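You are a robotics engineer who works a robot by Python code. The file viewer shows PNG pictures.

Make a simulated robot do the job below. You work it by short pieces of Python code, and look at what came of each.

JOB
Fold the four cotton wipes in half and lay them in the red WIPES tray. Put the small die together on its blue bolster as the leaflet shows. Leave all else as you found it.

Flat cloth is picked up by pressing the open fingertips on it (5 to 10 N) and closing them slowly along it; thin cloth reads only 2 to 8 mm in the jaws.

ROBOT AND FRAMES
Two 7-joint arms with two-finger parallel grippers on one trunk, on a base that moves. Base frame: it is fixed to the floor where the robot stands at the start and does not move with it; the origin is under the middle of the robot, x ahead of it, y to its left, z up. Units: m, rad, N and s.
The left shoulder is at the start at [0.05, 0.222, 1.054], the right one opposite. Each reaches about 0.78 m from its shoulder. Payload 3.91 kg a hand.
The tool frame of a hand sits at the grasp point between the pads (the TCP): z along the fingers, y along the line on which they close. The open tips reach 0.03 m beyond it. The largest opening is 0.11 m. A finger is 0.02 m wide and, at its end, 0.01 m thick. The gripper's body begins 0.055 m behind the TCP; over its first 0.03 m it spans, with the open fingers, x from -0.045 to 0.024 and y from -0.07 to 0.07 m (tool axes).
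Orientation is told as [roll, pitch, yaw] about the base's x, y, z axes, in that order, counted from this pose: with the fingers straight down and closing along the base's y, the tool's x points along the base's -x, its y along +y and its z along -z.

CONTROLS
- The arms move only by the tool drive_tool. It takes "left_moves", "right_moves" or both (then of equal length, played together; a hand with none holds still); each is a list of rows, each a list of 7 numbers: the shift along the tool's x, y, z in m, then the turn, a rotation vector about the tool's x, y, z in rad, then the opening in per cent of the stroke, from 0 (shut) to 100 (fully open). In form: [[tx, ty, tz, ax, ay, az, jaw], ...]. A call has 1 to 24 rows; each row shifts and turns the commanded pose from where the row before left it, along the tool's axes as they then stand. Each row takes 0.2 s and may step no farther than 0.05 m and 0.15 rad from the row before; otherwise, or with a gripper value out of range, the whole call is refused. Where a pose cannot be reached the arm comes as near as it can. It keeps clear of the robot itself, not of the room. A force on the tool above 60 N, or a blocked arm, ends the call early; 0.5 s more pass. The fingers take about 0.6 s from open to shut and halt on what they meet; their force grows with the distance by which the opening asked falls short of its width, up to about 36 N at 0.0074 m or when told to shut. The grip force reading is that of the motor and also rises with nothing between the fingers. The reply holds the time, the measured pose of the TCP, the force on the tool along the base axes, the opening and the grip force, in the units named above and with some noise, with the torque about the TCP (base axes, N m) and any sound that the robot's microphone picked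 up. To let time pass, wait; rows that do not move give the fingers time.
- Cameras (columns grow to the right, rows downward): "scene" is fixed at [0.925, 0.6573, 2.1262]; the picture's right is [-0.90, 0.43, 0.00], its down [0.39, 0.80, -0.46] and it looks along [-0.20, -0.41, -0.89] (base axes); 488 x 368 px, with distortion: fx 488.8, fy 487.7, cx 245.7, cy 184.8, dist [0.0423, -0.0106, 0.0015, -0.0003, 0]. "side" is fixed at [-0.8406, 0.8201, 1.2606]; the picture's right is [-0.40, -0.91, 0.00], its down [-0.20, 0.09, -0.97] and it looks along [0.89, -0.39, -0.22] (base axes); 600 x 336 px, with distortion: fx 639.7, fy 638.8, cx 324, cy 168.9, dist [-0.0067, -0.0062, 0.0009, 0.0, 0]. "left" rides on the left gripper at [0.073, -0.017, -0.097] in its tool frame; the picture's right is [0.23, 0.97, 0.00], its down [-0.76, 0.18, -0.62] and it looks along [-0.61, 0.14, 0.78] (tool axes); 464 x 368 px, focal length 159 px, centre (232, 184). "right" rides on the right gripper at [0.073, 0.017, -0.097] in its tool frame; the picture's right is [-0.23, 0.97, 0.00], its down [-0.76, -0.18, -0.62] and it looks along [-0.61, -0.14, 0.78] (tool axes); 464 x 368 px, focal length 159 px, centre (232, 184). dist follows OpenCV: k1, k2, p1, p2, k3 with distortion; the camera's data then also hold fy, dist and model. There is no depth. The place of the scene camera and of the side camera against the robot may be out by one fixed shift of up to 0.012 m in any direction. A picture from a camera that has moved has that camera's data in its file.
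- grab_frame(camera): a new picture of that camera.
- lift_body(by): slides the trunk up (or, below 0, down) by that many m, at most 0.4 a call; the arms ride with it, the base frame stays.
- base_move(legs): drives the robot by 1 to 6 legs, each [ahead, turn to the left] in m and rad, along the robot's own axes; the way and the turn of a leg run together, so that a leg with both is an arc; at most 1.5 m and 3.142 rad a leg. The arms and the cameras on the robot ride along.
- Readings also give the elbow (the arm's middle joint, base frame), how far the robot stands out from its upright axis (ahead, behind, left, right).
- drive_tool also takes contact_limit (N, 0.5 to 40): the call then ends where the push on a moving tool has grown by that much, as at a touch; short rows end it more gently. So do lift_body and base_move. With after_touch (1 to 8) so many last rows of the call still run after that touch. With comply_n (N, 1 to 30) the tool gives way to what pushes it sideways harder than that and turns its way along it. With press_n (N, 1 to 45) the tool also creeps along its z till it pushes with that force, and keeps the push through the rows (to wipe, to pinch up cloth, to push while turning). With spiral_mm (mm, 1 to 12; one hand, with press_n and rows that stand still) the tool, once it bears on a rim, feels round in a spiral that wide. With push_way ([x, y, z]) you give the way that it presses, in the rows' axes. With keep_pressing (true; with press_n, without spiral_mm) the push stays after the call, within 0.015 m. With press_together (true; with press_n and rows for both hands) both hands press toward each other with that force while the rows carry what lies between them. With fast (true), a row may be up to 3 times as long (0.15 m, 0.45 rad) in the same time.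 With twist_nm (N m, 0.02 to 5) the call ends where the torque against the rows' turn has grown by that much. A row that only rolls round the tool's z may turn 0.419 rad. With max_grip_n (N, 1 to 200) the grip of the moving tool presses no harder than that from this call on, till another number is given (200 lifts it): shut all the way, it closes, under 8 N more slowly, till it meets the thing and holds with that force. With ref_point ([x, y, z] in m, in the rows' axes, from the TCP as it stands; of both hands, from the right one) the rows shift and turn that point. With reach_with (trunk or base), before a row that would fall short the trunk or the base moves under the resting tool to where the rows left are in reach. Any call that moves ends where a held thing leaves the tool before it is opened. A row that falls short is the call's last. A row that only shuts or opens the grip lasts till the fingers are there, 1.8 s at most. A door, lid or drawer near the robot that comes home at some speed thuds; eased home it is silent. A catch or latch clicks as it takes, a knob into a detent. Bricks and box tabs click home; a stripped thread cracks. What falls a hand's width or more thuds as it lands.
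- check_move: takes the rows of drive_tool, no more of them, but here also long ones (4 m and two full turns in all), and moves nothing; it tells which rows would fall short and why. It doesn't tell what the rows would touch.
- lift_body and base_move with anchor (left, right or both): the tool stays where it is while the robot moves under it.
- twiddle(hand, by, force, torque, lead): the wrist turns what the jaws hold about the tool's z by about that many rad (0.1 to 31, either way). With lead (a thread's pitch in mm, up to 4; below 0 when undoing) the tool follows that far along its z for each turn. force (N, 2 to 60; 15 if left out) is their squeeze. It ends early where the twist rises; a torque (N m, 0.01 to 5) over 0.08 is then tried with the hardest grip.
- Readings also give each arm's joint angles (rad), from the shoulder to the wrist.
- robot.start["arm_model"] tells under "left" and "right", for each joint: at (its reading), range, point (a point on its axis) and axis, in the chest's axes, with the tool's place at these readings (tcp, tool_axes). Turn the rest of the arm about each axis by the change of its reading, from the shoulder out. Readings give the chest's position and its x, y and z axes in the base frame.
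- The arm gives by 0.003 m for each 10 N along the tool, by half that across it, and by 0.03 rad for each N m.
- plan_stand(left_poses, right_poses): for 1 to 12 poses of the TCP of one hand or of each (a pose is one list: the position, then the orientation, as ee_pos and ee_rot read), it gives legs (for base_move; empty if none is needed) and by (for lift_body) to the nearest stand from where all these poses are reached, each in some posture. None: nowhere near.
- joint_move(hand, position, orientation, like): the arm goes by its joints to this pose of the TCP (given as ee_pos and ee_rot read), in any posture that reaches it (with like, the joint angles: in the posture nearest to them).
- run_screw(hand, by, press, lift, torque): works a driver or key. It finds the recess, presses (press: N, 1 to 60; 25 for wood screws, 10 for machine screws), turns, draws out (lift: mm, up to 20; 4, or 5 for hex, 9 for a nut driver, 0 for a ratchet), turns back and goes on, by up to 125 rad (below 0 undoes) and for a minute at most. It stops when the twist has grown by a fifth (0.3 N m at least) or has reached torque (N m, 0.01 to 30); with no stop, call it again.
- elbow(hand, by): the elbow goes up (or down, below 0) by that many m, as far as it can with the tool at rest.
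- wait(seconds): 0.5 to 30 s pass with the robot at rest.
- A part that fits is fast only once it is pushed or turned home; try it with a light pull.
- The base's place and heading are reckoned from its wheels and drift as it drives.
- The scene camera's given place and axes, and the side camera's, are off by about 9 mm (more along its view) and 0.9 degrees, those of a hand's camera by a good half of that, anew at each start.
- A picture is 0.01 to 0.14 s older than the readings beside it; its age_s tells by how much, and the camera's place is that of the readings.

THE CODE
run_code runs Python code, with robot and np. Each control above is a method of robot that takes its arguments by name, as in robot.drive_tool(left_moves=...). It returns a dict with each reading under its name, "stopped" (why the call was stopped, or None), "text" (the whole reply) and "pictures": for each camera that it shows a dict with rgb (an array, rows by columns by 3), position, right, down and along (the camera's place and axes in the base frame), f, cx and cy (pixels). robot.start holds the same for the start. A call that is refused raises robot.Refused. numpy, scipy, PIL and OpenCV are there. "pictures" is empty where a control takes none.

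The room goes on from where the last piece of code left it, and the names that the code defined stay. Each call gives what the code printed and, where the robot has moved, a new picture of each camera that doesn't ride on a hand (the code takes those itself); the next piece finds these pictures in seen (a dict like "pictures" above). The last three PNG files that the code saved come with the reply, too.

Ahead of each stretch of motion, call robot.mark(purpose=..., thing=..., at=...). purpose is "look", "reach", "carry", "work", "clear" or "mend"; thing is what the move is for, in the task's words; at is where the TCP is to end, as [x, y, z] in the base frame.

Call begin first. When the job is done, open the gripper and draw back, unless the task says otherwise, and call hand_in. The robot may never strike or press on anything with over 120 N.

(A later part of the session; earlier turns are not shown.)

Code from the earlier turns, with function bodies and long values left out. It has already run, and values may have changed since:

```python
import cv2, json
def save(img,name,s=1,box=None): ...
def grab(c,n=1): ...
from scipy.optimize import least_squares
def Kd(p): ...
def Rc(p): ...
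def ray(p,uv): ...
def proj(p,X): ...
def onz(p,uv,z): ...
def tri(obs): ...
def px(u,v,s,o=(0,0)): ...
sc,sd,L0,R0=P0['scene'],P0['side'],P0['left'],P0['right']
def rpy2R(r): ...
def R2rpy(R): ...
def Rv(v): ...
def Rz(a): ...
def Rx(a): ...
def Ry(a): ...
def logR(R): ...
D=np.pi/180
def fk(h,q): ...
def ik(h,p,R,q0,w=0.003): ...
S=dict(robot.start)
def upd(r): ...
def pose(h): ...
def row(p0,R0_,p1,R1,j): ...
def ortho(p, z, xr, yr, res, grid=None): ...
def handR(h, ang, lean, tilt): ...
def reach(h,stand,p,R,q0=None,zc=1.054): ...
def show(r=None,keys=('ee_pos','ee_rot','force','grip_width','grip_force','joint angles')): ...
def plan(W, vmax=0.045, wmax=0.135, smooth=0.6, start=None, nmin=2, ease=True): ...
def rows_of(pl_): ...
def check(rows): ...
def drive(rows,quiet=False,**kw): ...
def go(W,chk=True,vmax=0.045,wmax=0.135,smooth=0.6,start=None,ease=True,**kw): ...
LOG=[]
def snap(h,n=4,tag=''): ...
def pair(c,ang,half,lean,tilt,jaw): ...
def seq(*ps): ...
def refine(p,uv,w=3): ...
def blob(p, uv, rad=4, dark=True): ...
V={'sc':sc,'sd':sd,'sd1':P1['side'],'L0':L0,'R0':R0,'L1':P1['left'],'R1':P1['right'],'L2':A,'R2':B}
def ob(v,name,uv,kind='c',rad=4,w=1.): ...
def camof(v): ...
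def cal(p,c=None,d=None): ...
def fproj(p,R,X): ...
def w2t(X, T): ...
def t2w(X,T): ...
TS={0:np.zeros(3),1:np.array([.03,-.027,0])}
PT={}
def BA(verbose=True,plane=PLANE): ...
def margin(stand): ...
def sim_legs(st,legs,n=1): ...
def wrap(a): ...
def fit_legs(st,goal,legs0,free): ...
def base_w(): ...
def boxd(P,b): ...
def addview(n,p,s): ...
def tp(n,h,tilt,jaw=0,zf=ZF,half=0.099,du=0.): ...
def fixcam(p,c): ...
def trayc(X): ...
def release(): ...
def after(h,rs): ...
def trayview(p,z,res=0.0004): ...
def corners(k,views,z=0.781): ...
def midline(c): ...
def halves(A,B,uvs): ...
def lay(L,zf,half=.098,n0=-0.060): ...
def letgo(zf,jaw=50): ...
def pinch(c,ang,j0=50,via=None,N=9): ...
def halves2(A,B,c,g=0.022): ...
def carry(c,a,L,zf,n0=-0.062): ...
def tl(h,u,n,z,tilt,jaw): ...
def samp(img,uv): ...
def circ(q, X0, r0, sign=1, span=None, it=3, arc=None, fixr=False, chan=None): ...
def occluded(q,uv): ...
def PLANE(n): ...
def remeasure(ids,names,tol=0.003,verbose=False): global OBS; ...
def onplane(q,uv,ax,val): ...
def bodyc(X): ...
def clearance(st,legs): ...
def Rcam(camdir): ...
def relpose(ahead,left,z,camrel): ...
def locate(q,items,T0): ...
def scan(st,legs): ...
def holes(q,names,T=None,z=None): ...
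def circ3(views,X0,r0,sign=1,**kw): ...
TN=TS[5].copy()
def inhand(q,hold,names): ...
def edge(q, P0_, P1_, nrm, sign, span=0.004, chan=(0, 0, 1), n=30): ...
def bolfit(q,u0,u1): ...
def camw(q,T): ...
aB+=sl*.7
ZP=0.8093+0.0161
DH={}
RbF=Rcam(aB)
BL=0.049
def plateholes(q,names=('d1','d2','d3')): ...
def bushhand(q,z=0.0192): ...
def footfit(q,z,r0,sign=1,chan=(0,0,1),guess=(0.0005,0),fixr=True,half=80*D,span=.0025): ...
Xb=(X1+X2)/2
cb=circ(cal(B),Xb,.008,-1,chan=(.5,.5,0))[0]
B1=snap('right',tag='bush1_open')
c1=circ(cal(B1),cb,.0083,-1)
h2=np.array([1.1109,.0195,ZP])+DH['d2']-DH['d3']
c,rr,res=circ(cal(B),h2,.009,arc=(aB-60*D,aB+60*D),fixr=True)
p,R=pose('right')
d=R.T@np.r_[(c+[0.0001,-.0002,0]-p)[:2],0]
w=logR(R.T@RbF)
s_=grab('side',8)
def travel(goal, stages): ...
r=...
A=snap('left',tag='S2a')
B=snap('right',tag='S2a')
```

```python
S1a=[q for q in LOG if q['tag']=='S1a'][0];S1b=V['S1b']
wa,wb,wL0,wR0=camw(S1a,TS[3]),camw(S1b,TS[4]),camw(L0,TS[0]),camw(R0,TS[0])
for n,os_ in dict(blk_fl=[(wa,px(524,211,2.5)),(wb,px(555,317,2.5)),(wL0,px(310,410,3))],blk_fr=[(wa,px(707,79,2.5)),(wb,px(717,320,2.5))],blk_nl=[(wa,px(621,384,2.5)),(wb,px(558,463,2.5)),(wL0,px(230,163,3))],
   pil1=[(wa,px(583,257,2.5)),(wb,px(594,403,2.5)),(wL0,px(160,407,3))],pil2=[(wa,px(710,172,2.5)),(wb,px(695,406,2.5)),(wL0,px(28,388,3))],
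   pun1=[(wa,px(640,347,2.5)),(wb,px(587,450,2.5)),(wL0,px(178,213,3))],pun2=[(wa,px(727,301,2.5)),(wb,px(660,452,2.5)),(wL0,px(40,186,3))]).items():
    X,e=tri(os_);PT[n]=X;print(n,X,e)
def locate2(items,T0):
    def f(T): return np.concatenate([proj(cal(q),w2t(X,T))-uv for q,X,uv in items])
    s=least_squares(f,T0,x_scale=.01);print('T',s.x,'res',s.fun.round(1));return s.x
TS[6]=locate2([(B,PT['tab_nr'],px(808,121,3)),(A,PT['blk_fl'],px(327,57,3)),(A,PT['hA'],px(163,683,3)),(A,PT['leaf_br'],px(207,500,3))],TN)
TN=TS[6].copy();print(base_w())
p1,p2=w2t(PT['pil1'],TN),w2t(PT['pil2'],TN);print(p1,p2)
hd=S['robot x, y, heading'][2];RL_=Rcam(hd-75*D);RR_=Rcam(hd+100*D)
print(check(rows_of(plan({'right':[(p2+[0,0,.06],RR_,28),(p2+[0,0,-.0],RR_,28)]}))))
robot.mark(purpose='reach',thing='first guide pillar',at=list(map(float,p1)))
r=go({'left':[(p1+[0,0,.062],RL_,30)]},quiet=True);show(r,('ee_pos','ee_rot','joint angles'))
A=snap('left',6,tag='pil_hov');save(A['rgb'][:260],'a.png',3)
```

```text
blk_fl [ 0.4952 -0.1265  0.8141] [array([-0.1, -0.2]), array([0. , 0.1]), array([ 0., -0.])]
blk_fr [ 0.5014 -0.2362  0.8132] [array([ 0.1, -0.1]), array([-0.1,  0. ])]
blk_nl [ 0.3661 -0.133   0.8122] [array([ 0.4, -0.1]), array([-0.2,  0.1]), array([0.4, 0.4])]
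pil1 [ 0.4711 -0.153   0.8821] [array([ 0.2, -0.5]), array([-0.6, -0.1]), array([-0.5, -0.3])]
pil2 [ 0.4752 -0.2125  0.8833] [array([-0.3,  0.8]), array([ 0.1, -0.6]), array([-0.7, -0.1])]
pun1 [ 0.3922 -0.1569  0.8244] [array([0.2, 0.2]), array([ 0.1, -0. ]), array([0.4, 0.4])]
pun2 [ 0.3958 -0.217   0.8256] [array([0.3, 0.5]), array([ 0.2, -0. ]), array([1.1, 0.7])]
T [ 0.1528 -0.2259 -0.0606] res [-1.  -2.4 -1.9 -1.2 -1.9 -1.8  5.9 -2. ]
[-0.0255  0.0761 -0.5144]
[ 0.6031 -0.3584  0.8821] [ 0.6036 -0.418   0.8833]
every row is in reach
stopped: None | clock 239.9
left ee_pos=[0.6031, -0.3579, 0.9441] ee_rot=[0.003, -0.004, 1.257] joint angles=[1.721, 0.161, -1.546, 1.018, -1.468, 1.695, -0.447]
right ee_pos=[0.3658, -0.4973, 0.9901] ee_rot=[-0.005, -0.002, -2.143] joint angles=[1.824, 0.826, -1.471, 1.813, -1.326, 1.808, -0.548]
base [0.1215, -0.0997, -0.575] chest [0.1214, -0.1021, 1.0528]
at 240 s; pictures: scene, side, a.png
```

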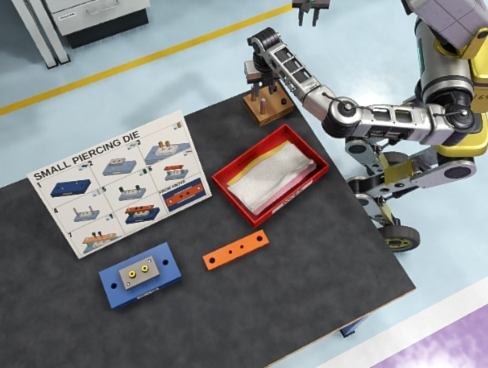

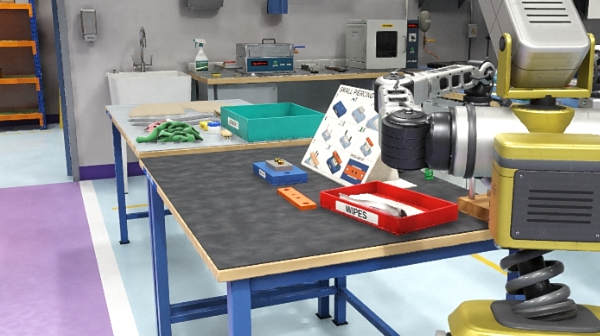

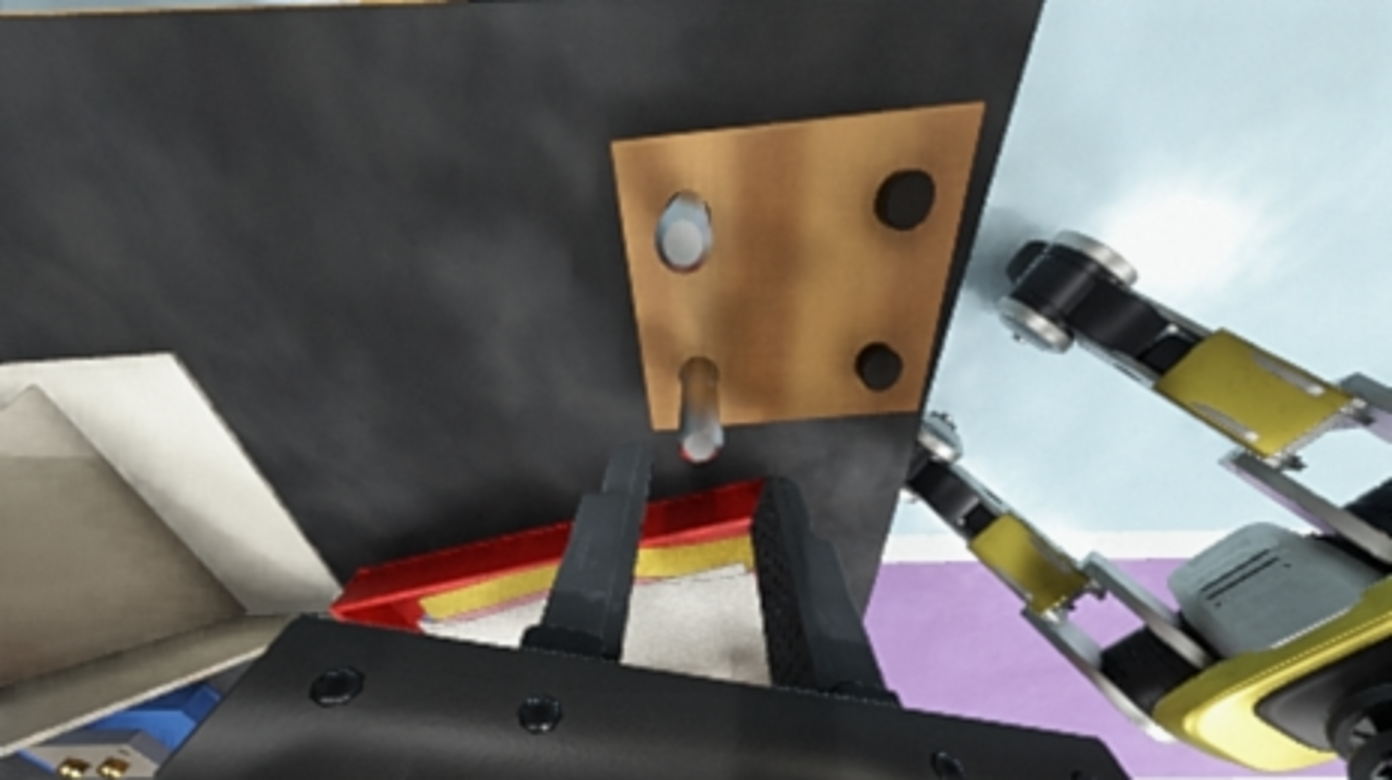

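```python
TS[6]=locate2([(A,PT['blk_fl'],refine(A,px(652,430,3))),(A,PT['blk_fr'],refine(A,px(611,142,3))),(A,PT['blk_nl'],px(922,411,3)),(B,PT['tab_nr'],px(808,121,3))],TN)
TN=TS[6].copy();print(base_w())
PT['blk_nr']=t2w(onz(cal(A),refine(A,px(985,101,3)),.8135),TN)
for n,uv in dict(pil1=(701,443),pil2=(684,245),pun1=(881,369),pun2=(908,203)).items():
    X=w2t(PT[n],TN);print(n,X,onz(cal(A),px(*uv,3),X[2]))
save(A['rgb'],'a.png',10,(190,50,320,165))
def mark_img(q,pts,box,s,name):
    im=cv2.resize(q['rgb'][box[1]:box[3],box[0]:box[2]],None,fx=s,fy=s,interpolation=cv2.INTER_CUBIC)
    for X,r_,col in pts:
        th=np.linspace(0,2*np.pi,40);P=np.array(X)+r_*np.c_[np.cos(th),np.sin(th),0*th]
        uv=(proj(cal(q),P)-box[:2]+.5)*s-.5;cv2.polylines(im,[np.round(uv*16).astype(np.int32)],True,col,1,cv2.LINE_AA,4)
    if name: save(im,name)
    return im
p1=onz(cal(A),px(701,443,3),.8827);p2=onz(cal(A),px(684,245,3),.8827)
mark_img(A,[(p1,.005,(0,255,0)),(p2,.005,(0,255,0)),(p1-[0,0,.003],.007,(255,255,0)),(p2-[0,0,.003],.007,(255,255,0)),(np.r_[p1[:2],.8135],.007,(0,255,255)),(np.r_[p2[:2],.8135],.007,(0,255,255))],(190,50,320,165),10,'b.png');
```

```text
T [ 0.1461 -0.2208 -0.0448] res [ 1.  -0.   0.8 -0.3 -1.  -1.   0.2 -1.1]
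[-0.0202  0.0842 -0.5302]
pil1 [ 0.6017 -0.3587  0.8821] [ 0.6032 -0.3577  0.8821]
pil2 [ 0.6031 -0.4183  0.8833] [ 0.6036 -0.4175  0.8833]
pun1 [ 0.5227 -0.3591  0.8244] [ 0.5236 -0.3587  0.8244]
pun2 [ 0.5236 -0.4192  0.8256] [ 0.5241 -0.4179  0.8256]
at 240 s; pictures: a.png, b.png
```

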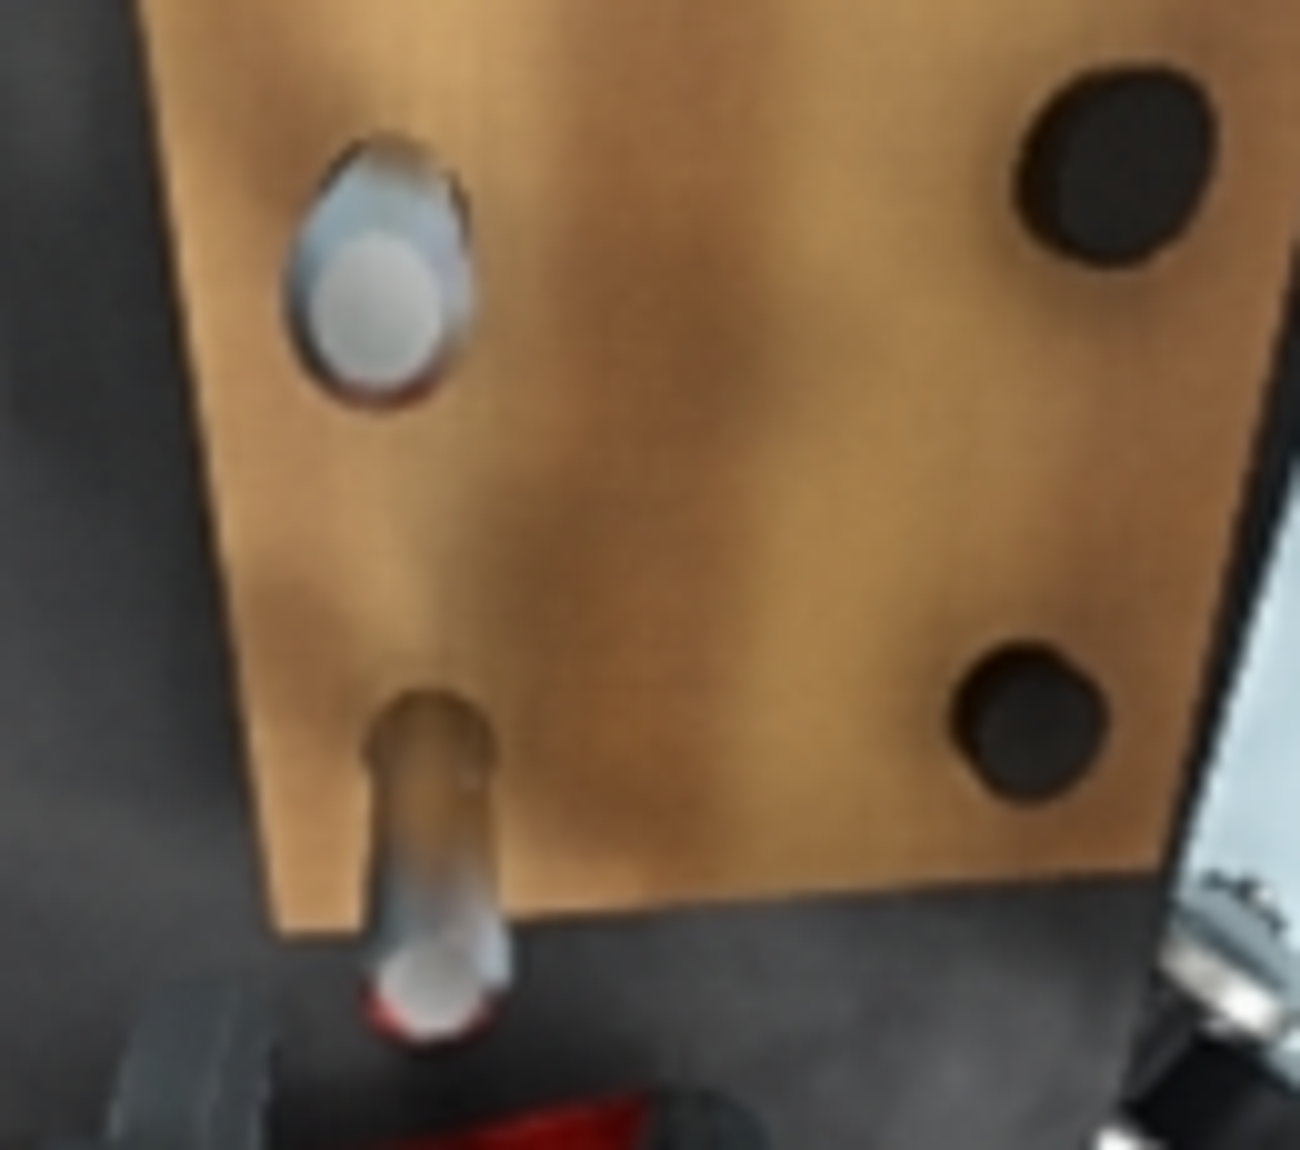

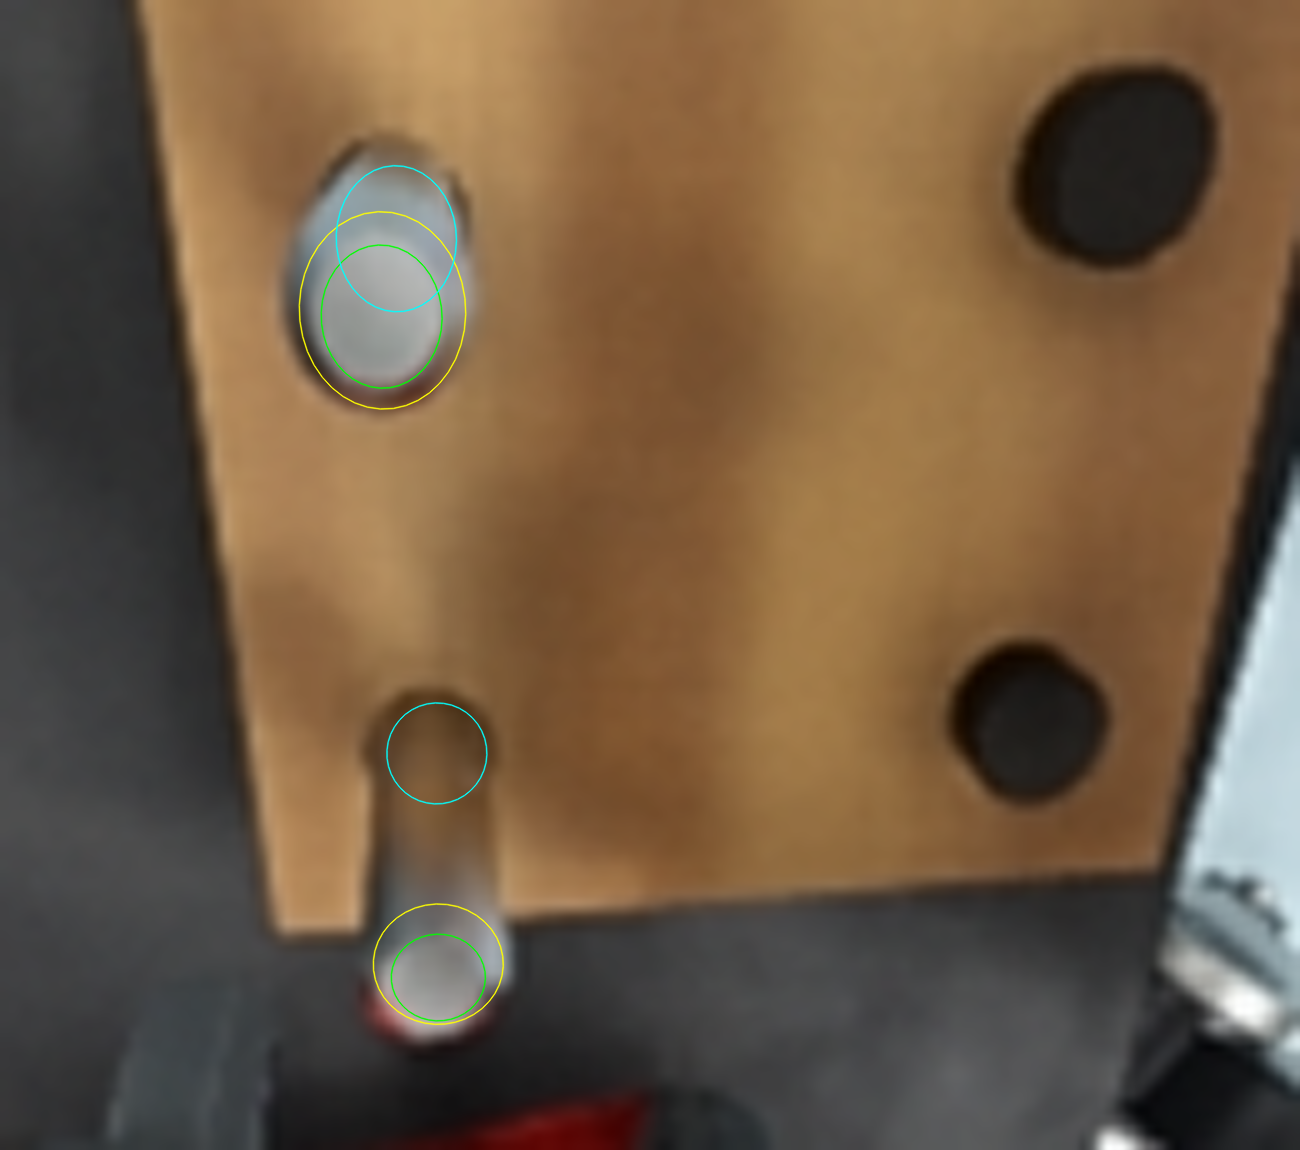

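```python
o_=(190,50)
f1=onz(cal(A),px(430,753,10,o_),.8135);f2=onz(cal(A),px(395,225,10,o_),.8135)
for z in(.882,.885,.888): print(z,onz(cal(A),px(434,990,10,o_),z),onz(cal(A),px(376,308,10,o_),z))
print(f1,f2)
ZPT=0.885
t1=onz(cal(A),px(434,990,10,o_),ZPT);t2=onz(cal(A),px(376,308,10,o_),ZPT)
g1=np.r_[(t1*.6+f1*.4)[:2],0.880];g2=np.r_[(t2*.6+f2*.4)[:2],0.880]
r=go({'left':[(g1+[0,0,.035],RL_,28),(g1,RL_,28)]},vmax=.025,quiet=True);show(r,('ee_pos','ee_rot','force'))
A1=snap('left',6,tag='pil_open')
r=drive({'left':[[0,0,0,0,0,0,0.]]*2},quiet=True,max_grip_n=200);show(r,('ee_pos','ee_rot','force','grip_width','grip_force'))
A2=snap('left',6,tag='pil_shut')
def axis_marks(q,r_=.0077,zs=(-.005,.03,.0665)):
    p,R=q['tcp'];return [(p+R@[0,0,z],r_,(0,255,0)) for z in zs]
save(np.hstack([mark_img(q,axis_marks(q),(190,90,290,225),8,None) for q in(A1,A2)]),'a.png')
```

```text
0.882 [ 0.6037 -0.3562  0.882 ] [ 0.604  -0.4181  0.882 ]
0.885 [ 0.6036 -0.3577  0.885 ] [ 0.6039 -0.4184  0.885 ]
0.888 [ 0.6035 -0.3592  0.888 ] [ 0.6038 -0.4187  0.888 ]
[ 0.604  -0.3581  0.8135] [ 0.6036 -0.4189  0.8135]
stopped: None | clock 241.0
left ee_pos=[0.6038, -0.3581, 0.8802] ee_rot=[-0.005, 0.005, 1.257] force=[-1.9, 0.1, -0.9]
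right ee_pos=[0.3658, -0.4975, 0.99] ee_rot=[-0.005, -0.002, -2.143] force=[0.3, -0.1, 1.3]
base [0.1215, -0.0998, -0.575] chest [0.1213, -0.1022, 1.0528]
stopped: None | clock 241.8
left ee_pos=[0.6038, -0.3582, 0.8802] ee_rot=[-0.005, 0.007, 1.257] force=[-2.0, 0.1, -1.0] grip_width=0.0154 grip_force=36.3
right ee_pos=[0.3658, -0.4975, 0.99] ee_rot=[-0.005, -0.002, -2.143] force=[0.2, -0.1, 1.3] grip_width=0.0315 grip_force=0.1
base [0.1215, -0.0998, -0.575] chest [0.1214, -0.1023, 1.0528]
at 242 s; pictures: scene, side, a.png
```

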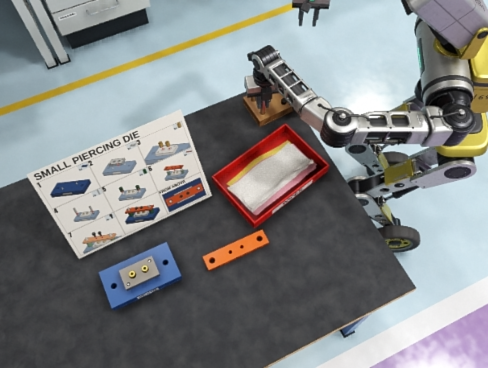

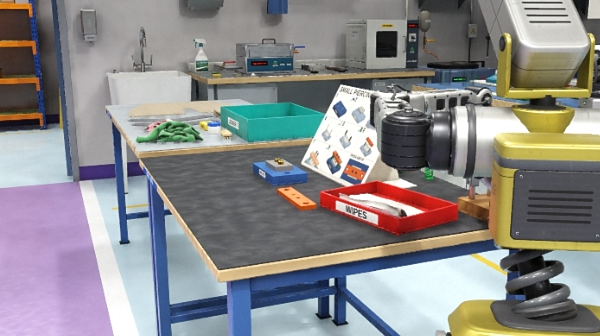

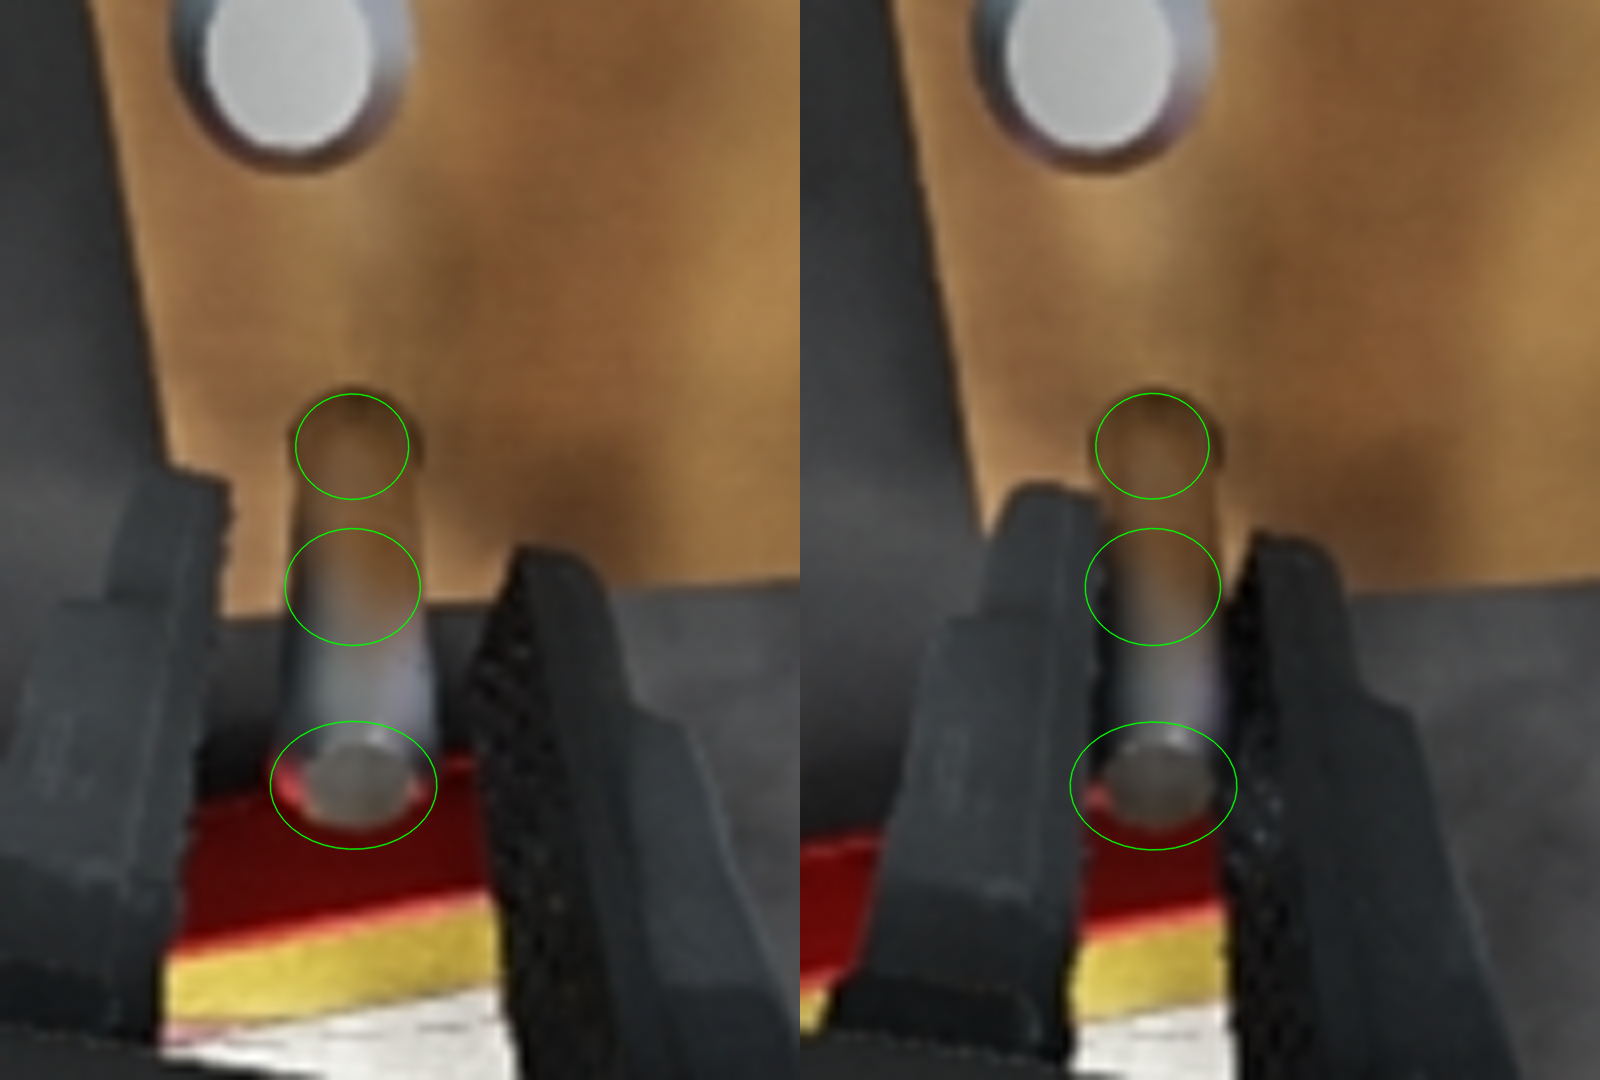

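```python
pl,Rl=pose('left');pr,Rr=pose('right');UP_L=Rl.T@[0,0,-1.]
robot.mark(purpose='carry',thing='first guide pillar',at=list(map(float,relpose(.42,.16,1.0,0)[0])))
r=go({'left':[(pl+[0,0,.05],Rl,0)]},vmax=.018,quiet=True);show(r,('ee_pos','force','grip_width'))
A3=snap('left',6,tag='pil_up')
robot.mark(purpose='reach',thing='second guide pillar',at=list(map(float,g2)))
W={'left':[(pl+[0,.03,.09],Rl,0),(*relpose(.42,.14,1.0,-90*D),0),(*relpose(.42,.16,1.0,-90*D),0)],
   'right':[(pr+[.01,0,0],Rr,28),(g2+[-.07,-.04,.09],RR_,28),(g2+[0,0,.05],RR_,28)]}
r=go(W,quiet=True);show(r,('ee_pos','ee_rot','force','joint angles'))
B=snap('right',6,tag='pil2_hov');A4_=snap('left',6,tag='pil_air')
mk=[(np.r_[g2[:2],ZPT],.0052,(0,255,0)),(np.r_[g2[:2],ZPT-.003],.0078,(255,255,0)),(np.r_[g2[:2],.8135],.0088,(0,255,255))]
mark_img(B,mk,(170,70,290,190),9,'a.png')
save(np.hstack([mark_img(q,axis_marks(q,zs=(-.005,.095)),(190,90,290,225),8,None) for q in(A3,A4_)]),'b.png')
```

```text
stopped: None | clock 243.0
left ee_pos=[0.6033, -0.3587, 0.9306] force=[-0.1, -1.3, -3.2] grip_width=0.0154
right ee_pos=[0.3659, -0.4975, 0.99] force=[0.1, -0.2, 1.3] grip_width=0.0315
base [0.1215, -0.0998, -0.575] chest [0.1214, -0.1023, 1.0527]
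stopped: None | clock 245.1
left ee_pos=[0.5618, -0.1942, 0.9999] ee_rot=[0.005, 0.002, 0.998] force=[-1.4, -1.3, -2.5] joint angles=[1.822, 0.716, -1.438, 1.78, -1.311, 1.817, -0.459]
right ee_pos=[0.6035, -0.418, 0.9299] ee_rot=[-0.004, -0.002, -1.969] force=[0.1, -0.3, 1.6] joint angles=[1.693, -0.12, -1.557, 0.552, -1.506, 1.677, -1.07]
base [0.1214, -0.0998, -0.575] chest [0.1214, -0.1024, 1.053]
at 245 s; pictures: scene, side, a.png, b.png
```

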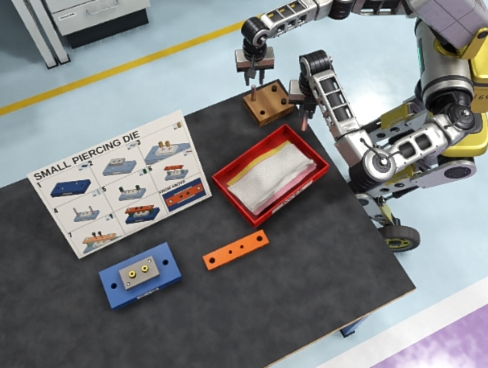

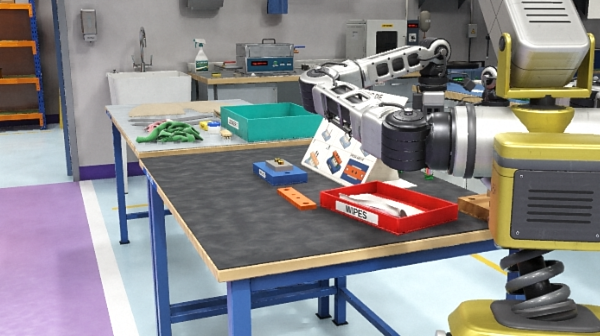

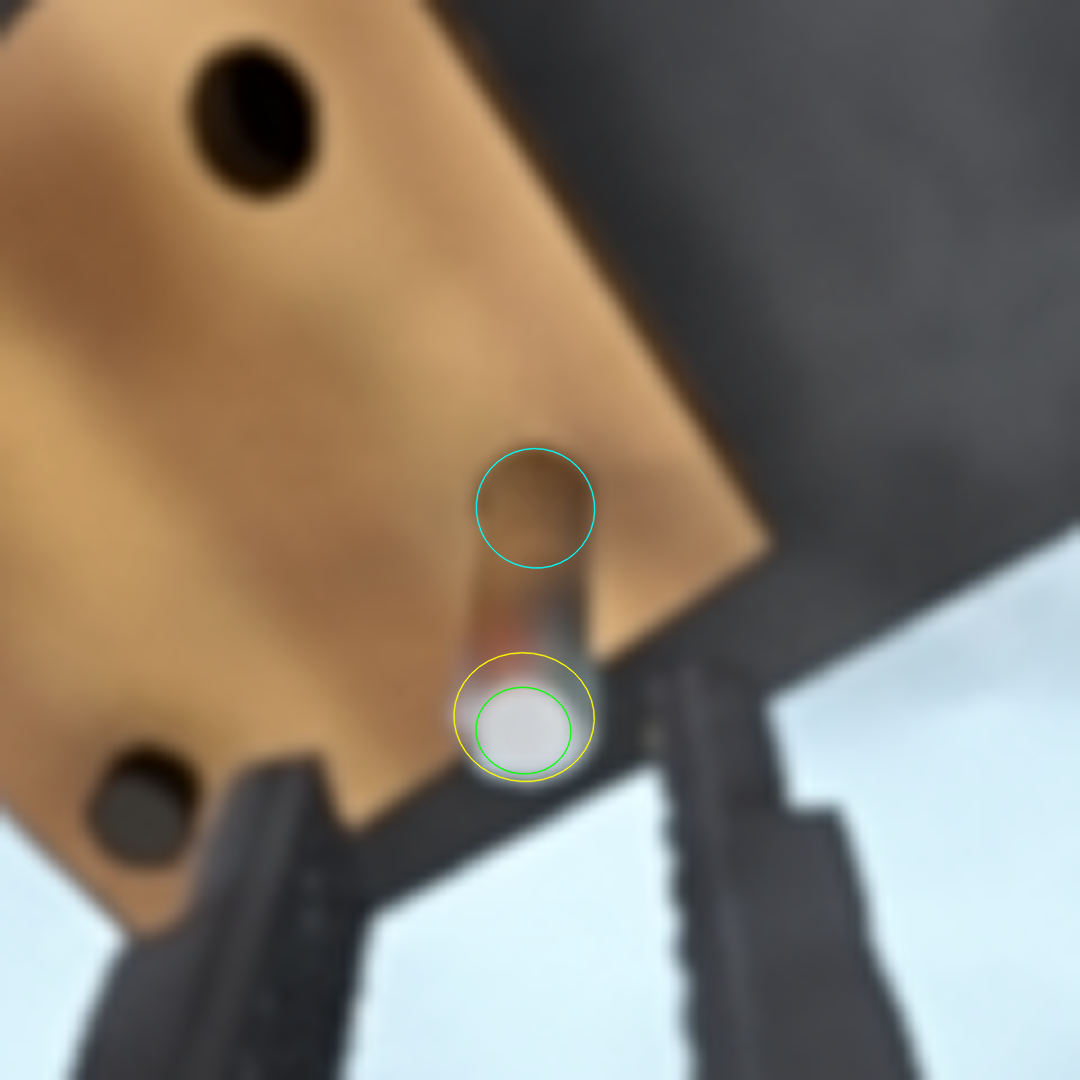

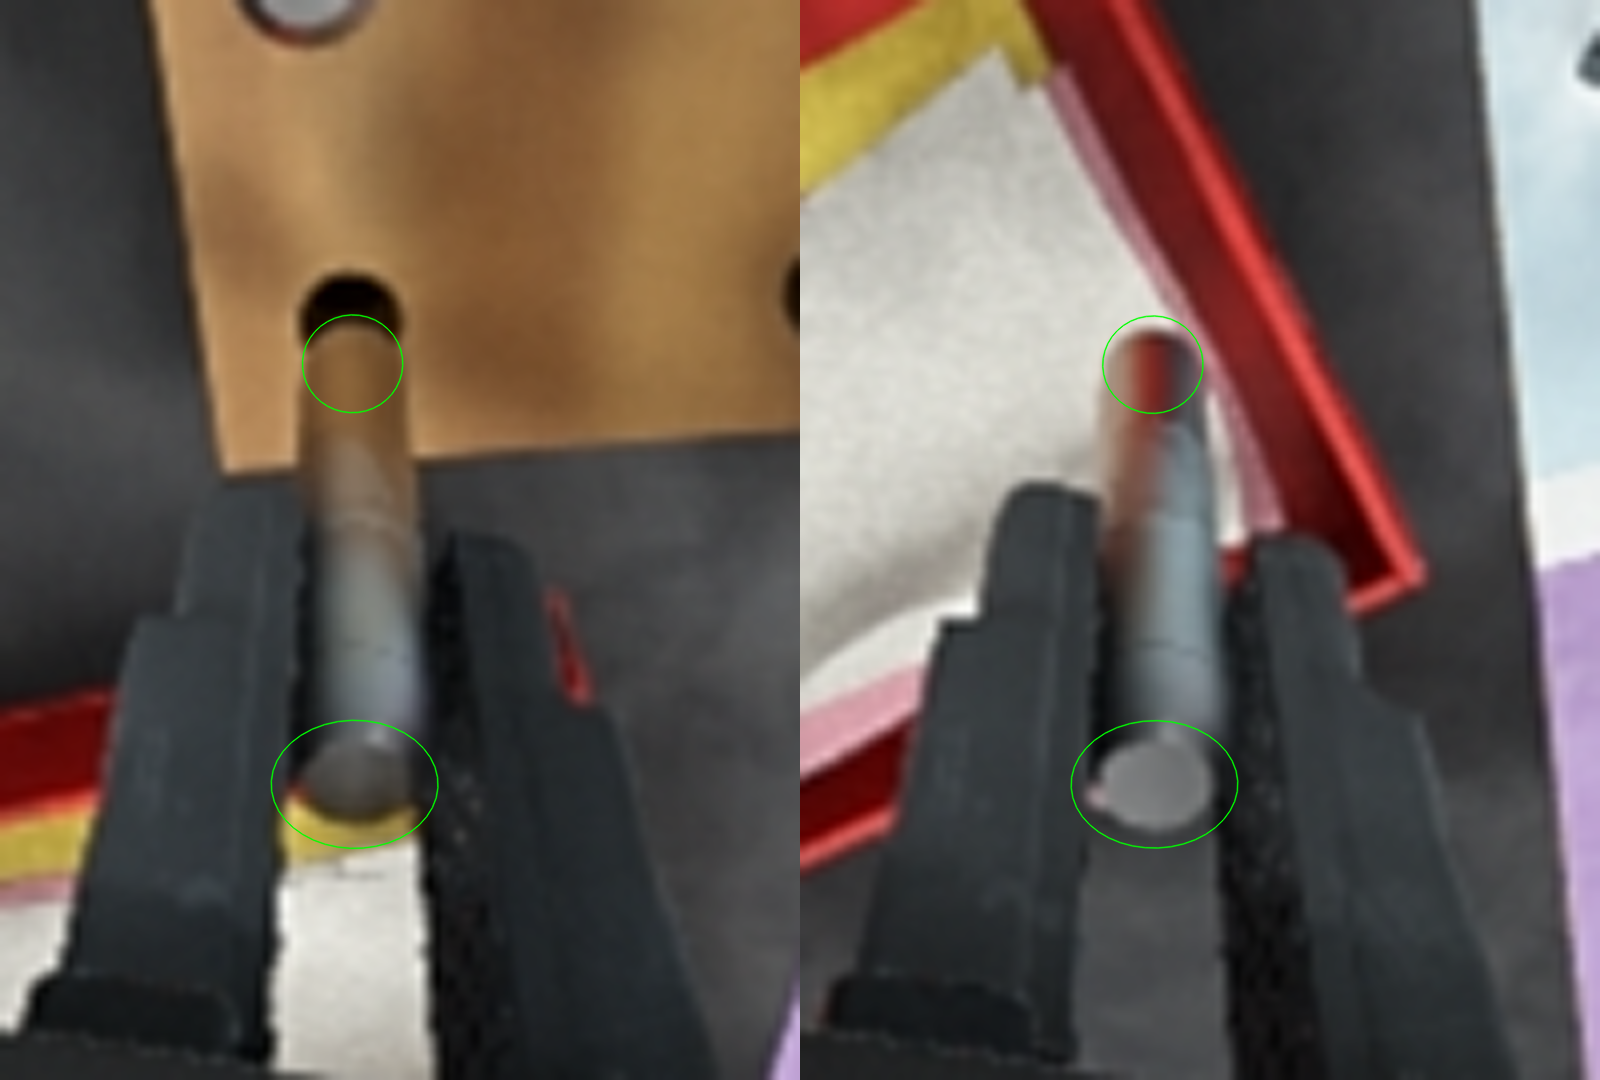

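```python
r=go({'right':[(g2,RR_,28)]},vmax=.025,quiet=True);show(r,('ee_pos','ee_rot','force'))
r=drive({'right':[[0,0,0,0,0,0,0.]]*2},quiet=True,max_grip_n=200);show(r,('ee_pos','ee_rot','force','grip_width','grip_force'))
assert 0.013<S['right_grip_width']<0.018
B2=snap('right',6,tag='pil2_shut');pr,Rr=pose('right');UP_R=Rr.T@[0,0,-1.]
robot.mark(purpose='carry',thing='guide pillars',at=[1.018,0.173,0.88])
r=go({'right':[(pr+[0,0,.045],Rr,0)]},vmax=.018,quiet=True)
r=go({'right':[(pr+[-.02,-.005,.10],Rr,0),(*relpose(.42,-.20,1.0,90*D),0)]},quiet=True);show(r,('ee_pos','force','grip_width'))
B3=snap('right',6,tag='pil2_air')
save(np.hstack([mark_img(q,axis_marks(q,zs=zs),(175,90,275,225),8,None) for q,zs in((B2,(-.005,.0665)),(B3,(-.005,.089)))]),'b.png')
st0=base_w()
legs=fit_legs(st0,np.array([1.02,.68,-90*D]),[[-.10,120*D],[.6,0],[.70,-90*D],[.27,0],[.50,-90*D]],[(1,0),(3,0),(4,1)])
print(np.round(legs,3),sim_legs(st0,legs),clearance(st0,legs),scan(st0,legs)[0])
```

```text
stopped: None | clock 245.8
left ee_pos=[0.5618, -0.1944, 0.9999] ee_rot=[0.005, 0.002, 0.998] force=[-1.1, -1.9, -2.7]
right ee_pos=[0.6041, -0.419, 0.8802] ee_rot=[0.0, -0.002, -1.971] force=[0.7, 0.2, 0.8]
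base [0.1215, -0.0998, -0.575] chest [0.1215, -0.1023, 1.053]
stopped: None | clock 246.6
left ee_pos=[0.5617, -0.1944, 0.9999] ee_rot=[0.005, 0.002, 0.998] force=[-1.0, -1.9, -2.7] grip_width=0.0154 grip_force=35.7
right ee_pos=[0.6038, -0.4192, 0.8804] ee_rot=[0.0, 0.007, -1.969] force=[0.2, -0.4, 1.4] grip_width=0.0154 grip_force=36.1
base [0.1215, -0.0998, -0.575] chest [0.1214, -0.1023, 1.053]
stopped: None | clock 249.9
left ee_pos=[0.562, -0.1944, 0.9999] force=[-1.2, -1.3, -2.2] grip_width=0.0154
right ee_pos=[0.3639, -0.4941, 1.0006] force=[0.5, -0.1, -1.1] grip_width=0.0154
base [0.1215, -0.0998, -0.575] chest [0.1216, -0.1023, 1.0529]
[[-0.1    2.094]
 [ 0.516  0.   ]
 [ 0.7   -1.571]
 [ 0.343  0.   ]
 [ 0.5   -1.564]] [[-0.0202  0.0841 -0.5302]
 [-0.0921  0.0432  1.5642]
 [-0.0887  0.5592  1.5642]
 [ 0.3599  1.0019 -0.0066]
 [ 0.7025  0.9996 -0.0066]
 [ 1.02    0.68   -1.5708]] {'hip': np.float64(0.17), 'knee': np.float64(0.214), 'low': np.float64(0.212)} [0.083 0.188 0.132 0.145 0.226 0.225 0.219 0.223 0.221 0.233 0.243 0.251 0.255 0.257 0.256 0.255 0.272 0.355 0.413 0.223 0.19 ]
at 250 s; pictures: scene, side, b.png
```

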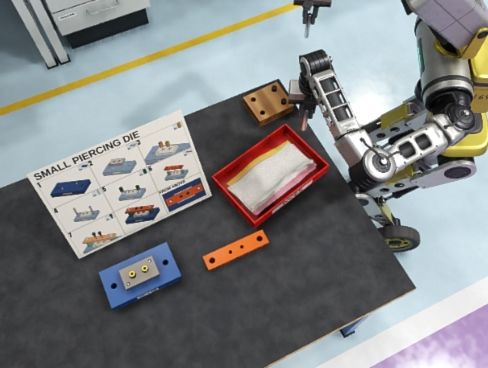

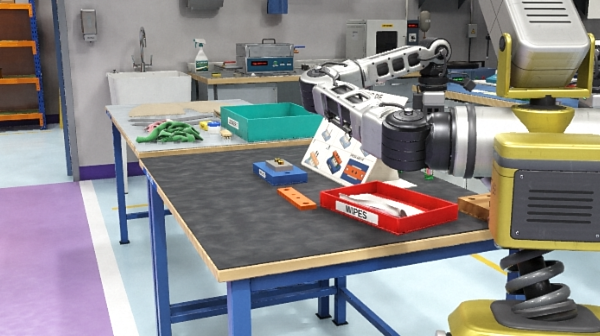

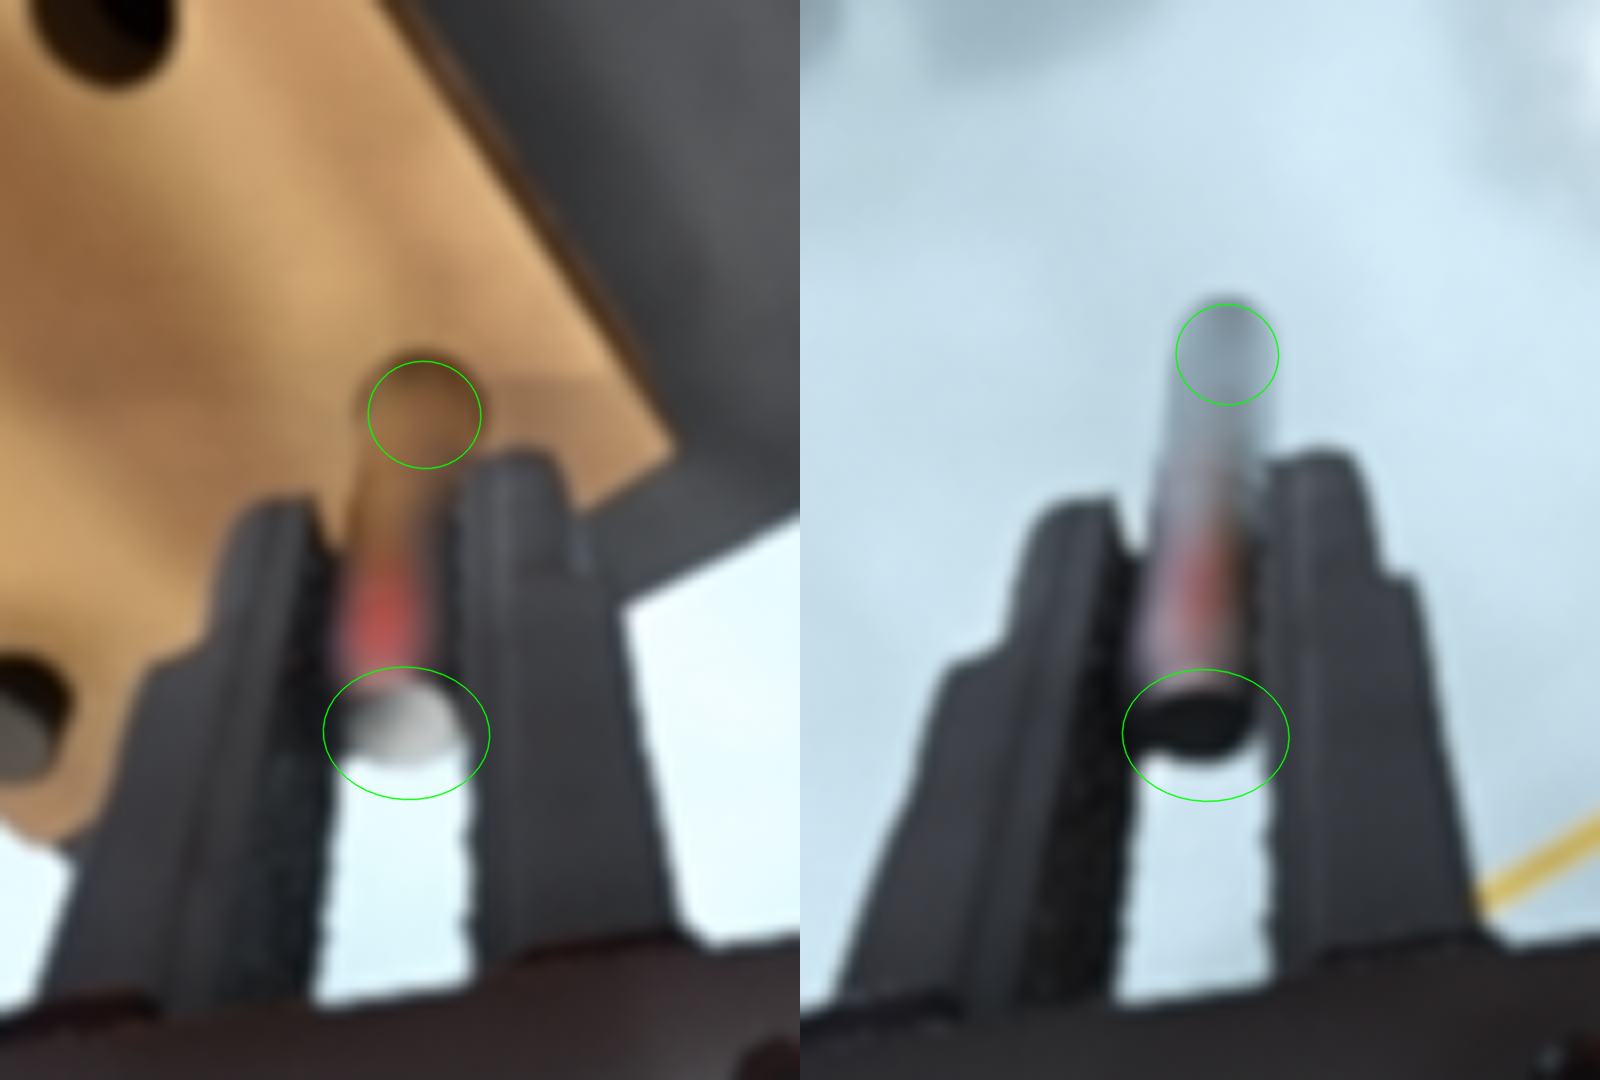

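```python
r=travel([1.02,.675,-90*D],[([[-.03,120*D],[.5,0],[.70,-90*D],[.27,0],[.50,-90*D]],[(1,0),(3,0),(4,1)],3),
                           ([[.25,0],[.50,-90*D]],[(0,0),(1,0),(1,1)],2)])
show(r,('ee_pos','grip_width'))
A=snap('left',tag='F2a');B=snap('right',tag='F2a')
save(A['rgb'][:260],'a.png',3);save(B['rgb'][:260],'b.png',3)
```

```text
from [-0.02   0.084 -0.53 ] legs [[-0.03, 2.094], [0.482, 0.0], [0.7, -1.571], [0.292, 0.0], [0.5, -1.564]] {'hip': np.float64(0.165), 'knee': np.float64(0.199), 'low': np.float64(0.168)} scan 0.083
STOPPED stopped in leg 1: the held thing left the tool; the commanded pose is now the measured one
now [-0.0363  0.0792  0.8158]
stopped: stopped in leg 1: the held thing left the tool; the commanded pose is now the measured one | clock 254.6
left ee_pos=[0.2901, 0.3056, 1.0] grip_width=0.0154
right ee_pos=[0.5392, 0.0464, 1.0005] grip_width=0.0
base [0.1052, -0.104, 0.771] chest [0.1034, -0.1037, 1.0529]
at 255 s; pictures: scene, side, a.png, b.png
```

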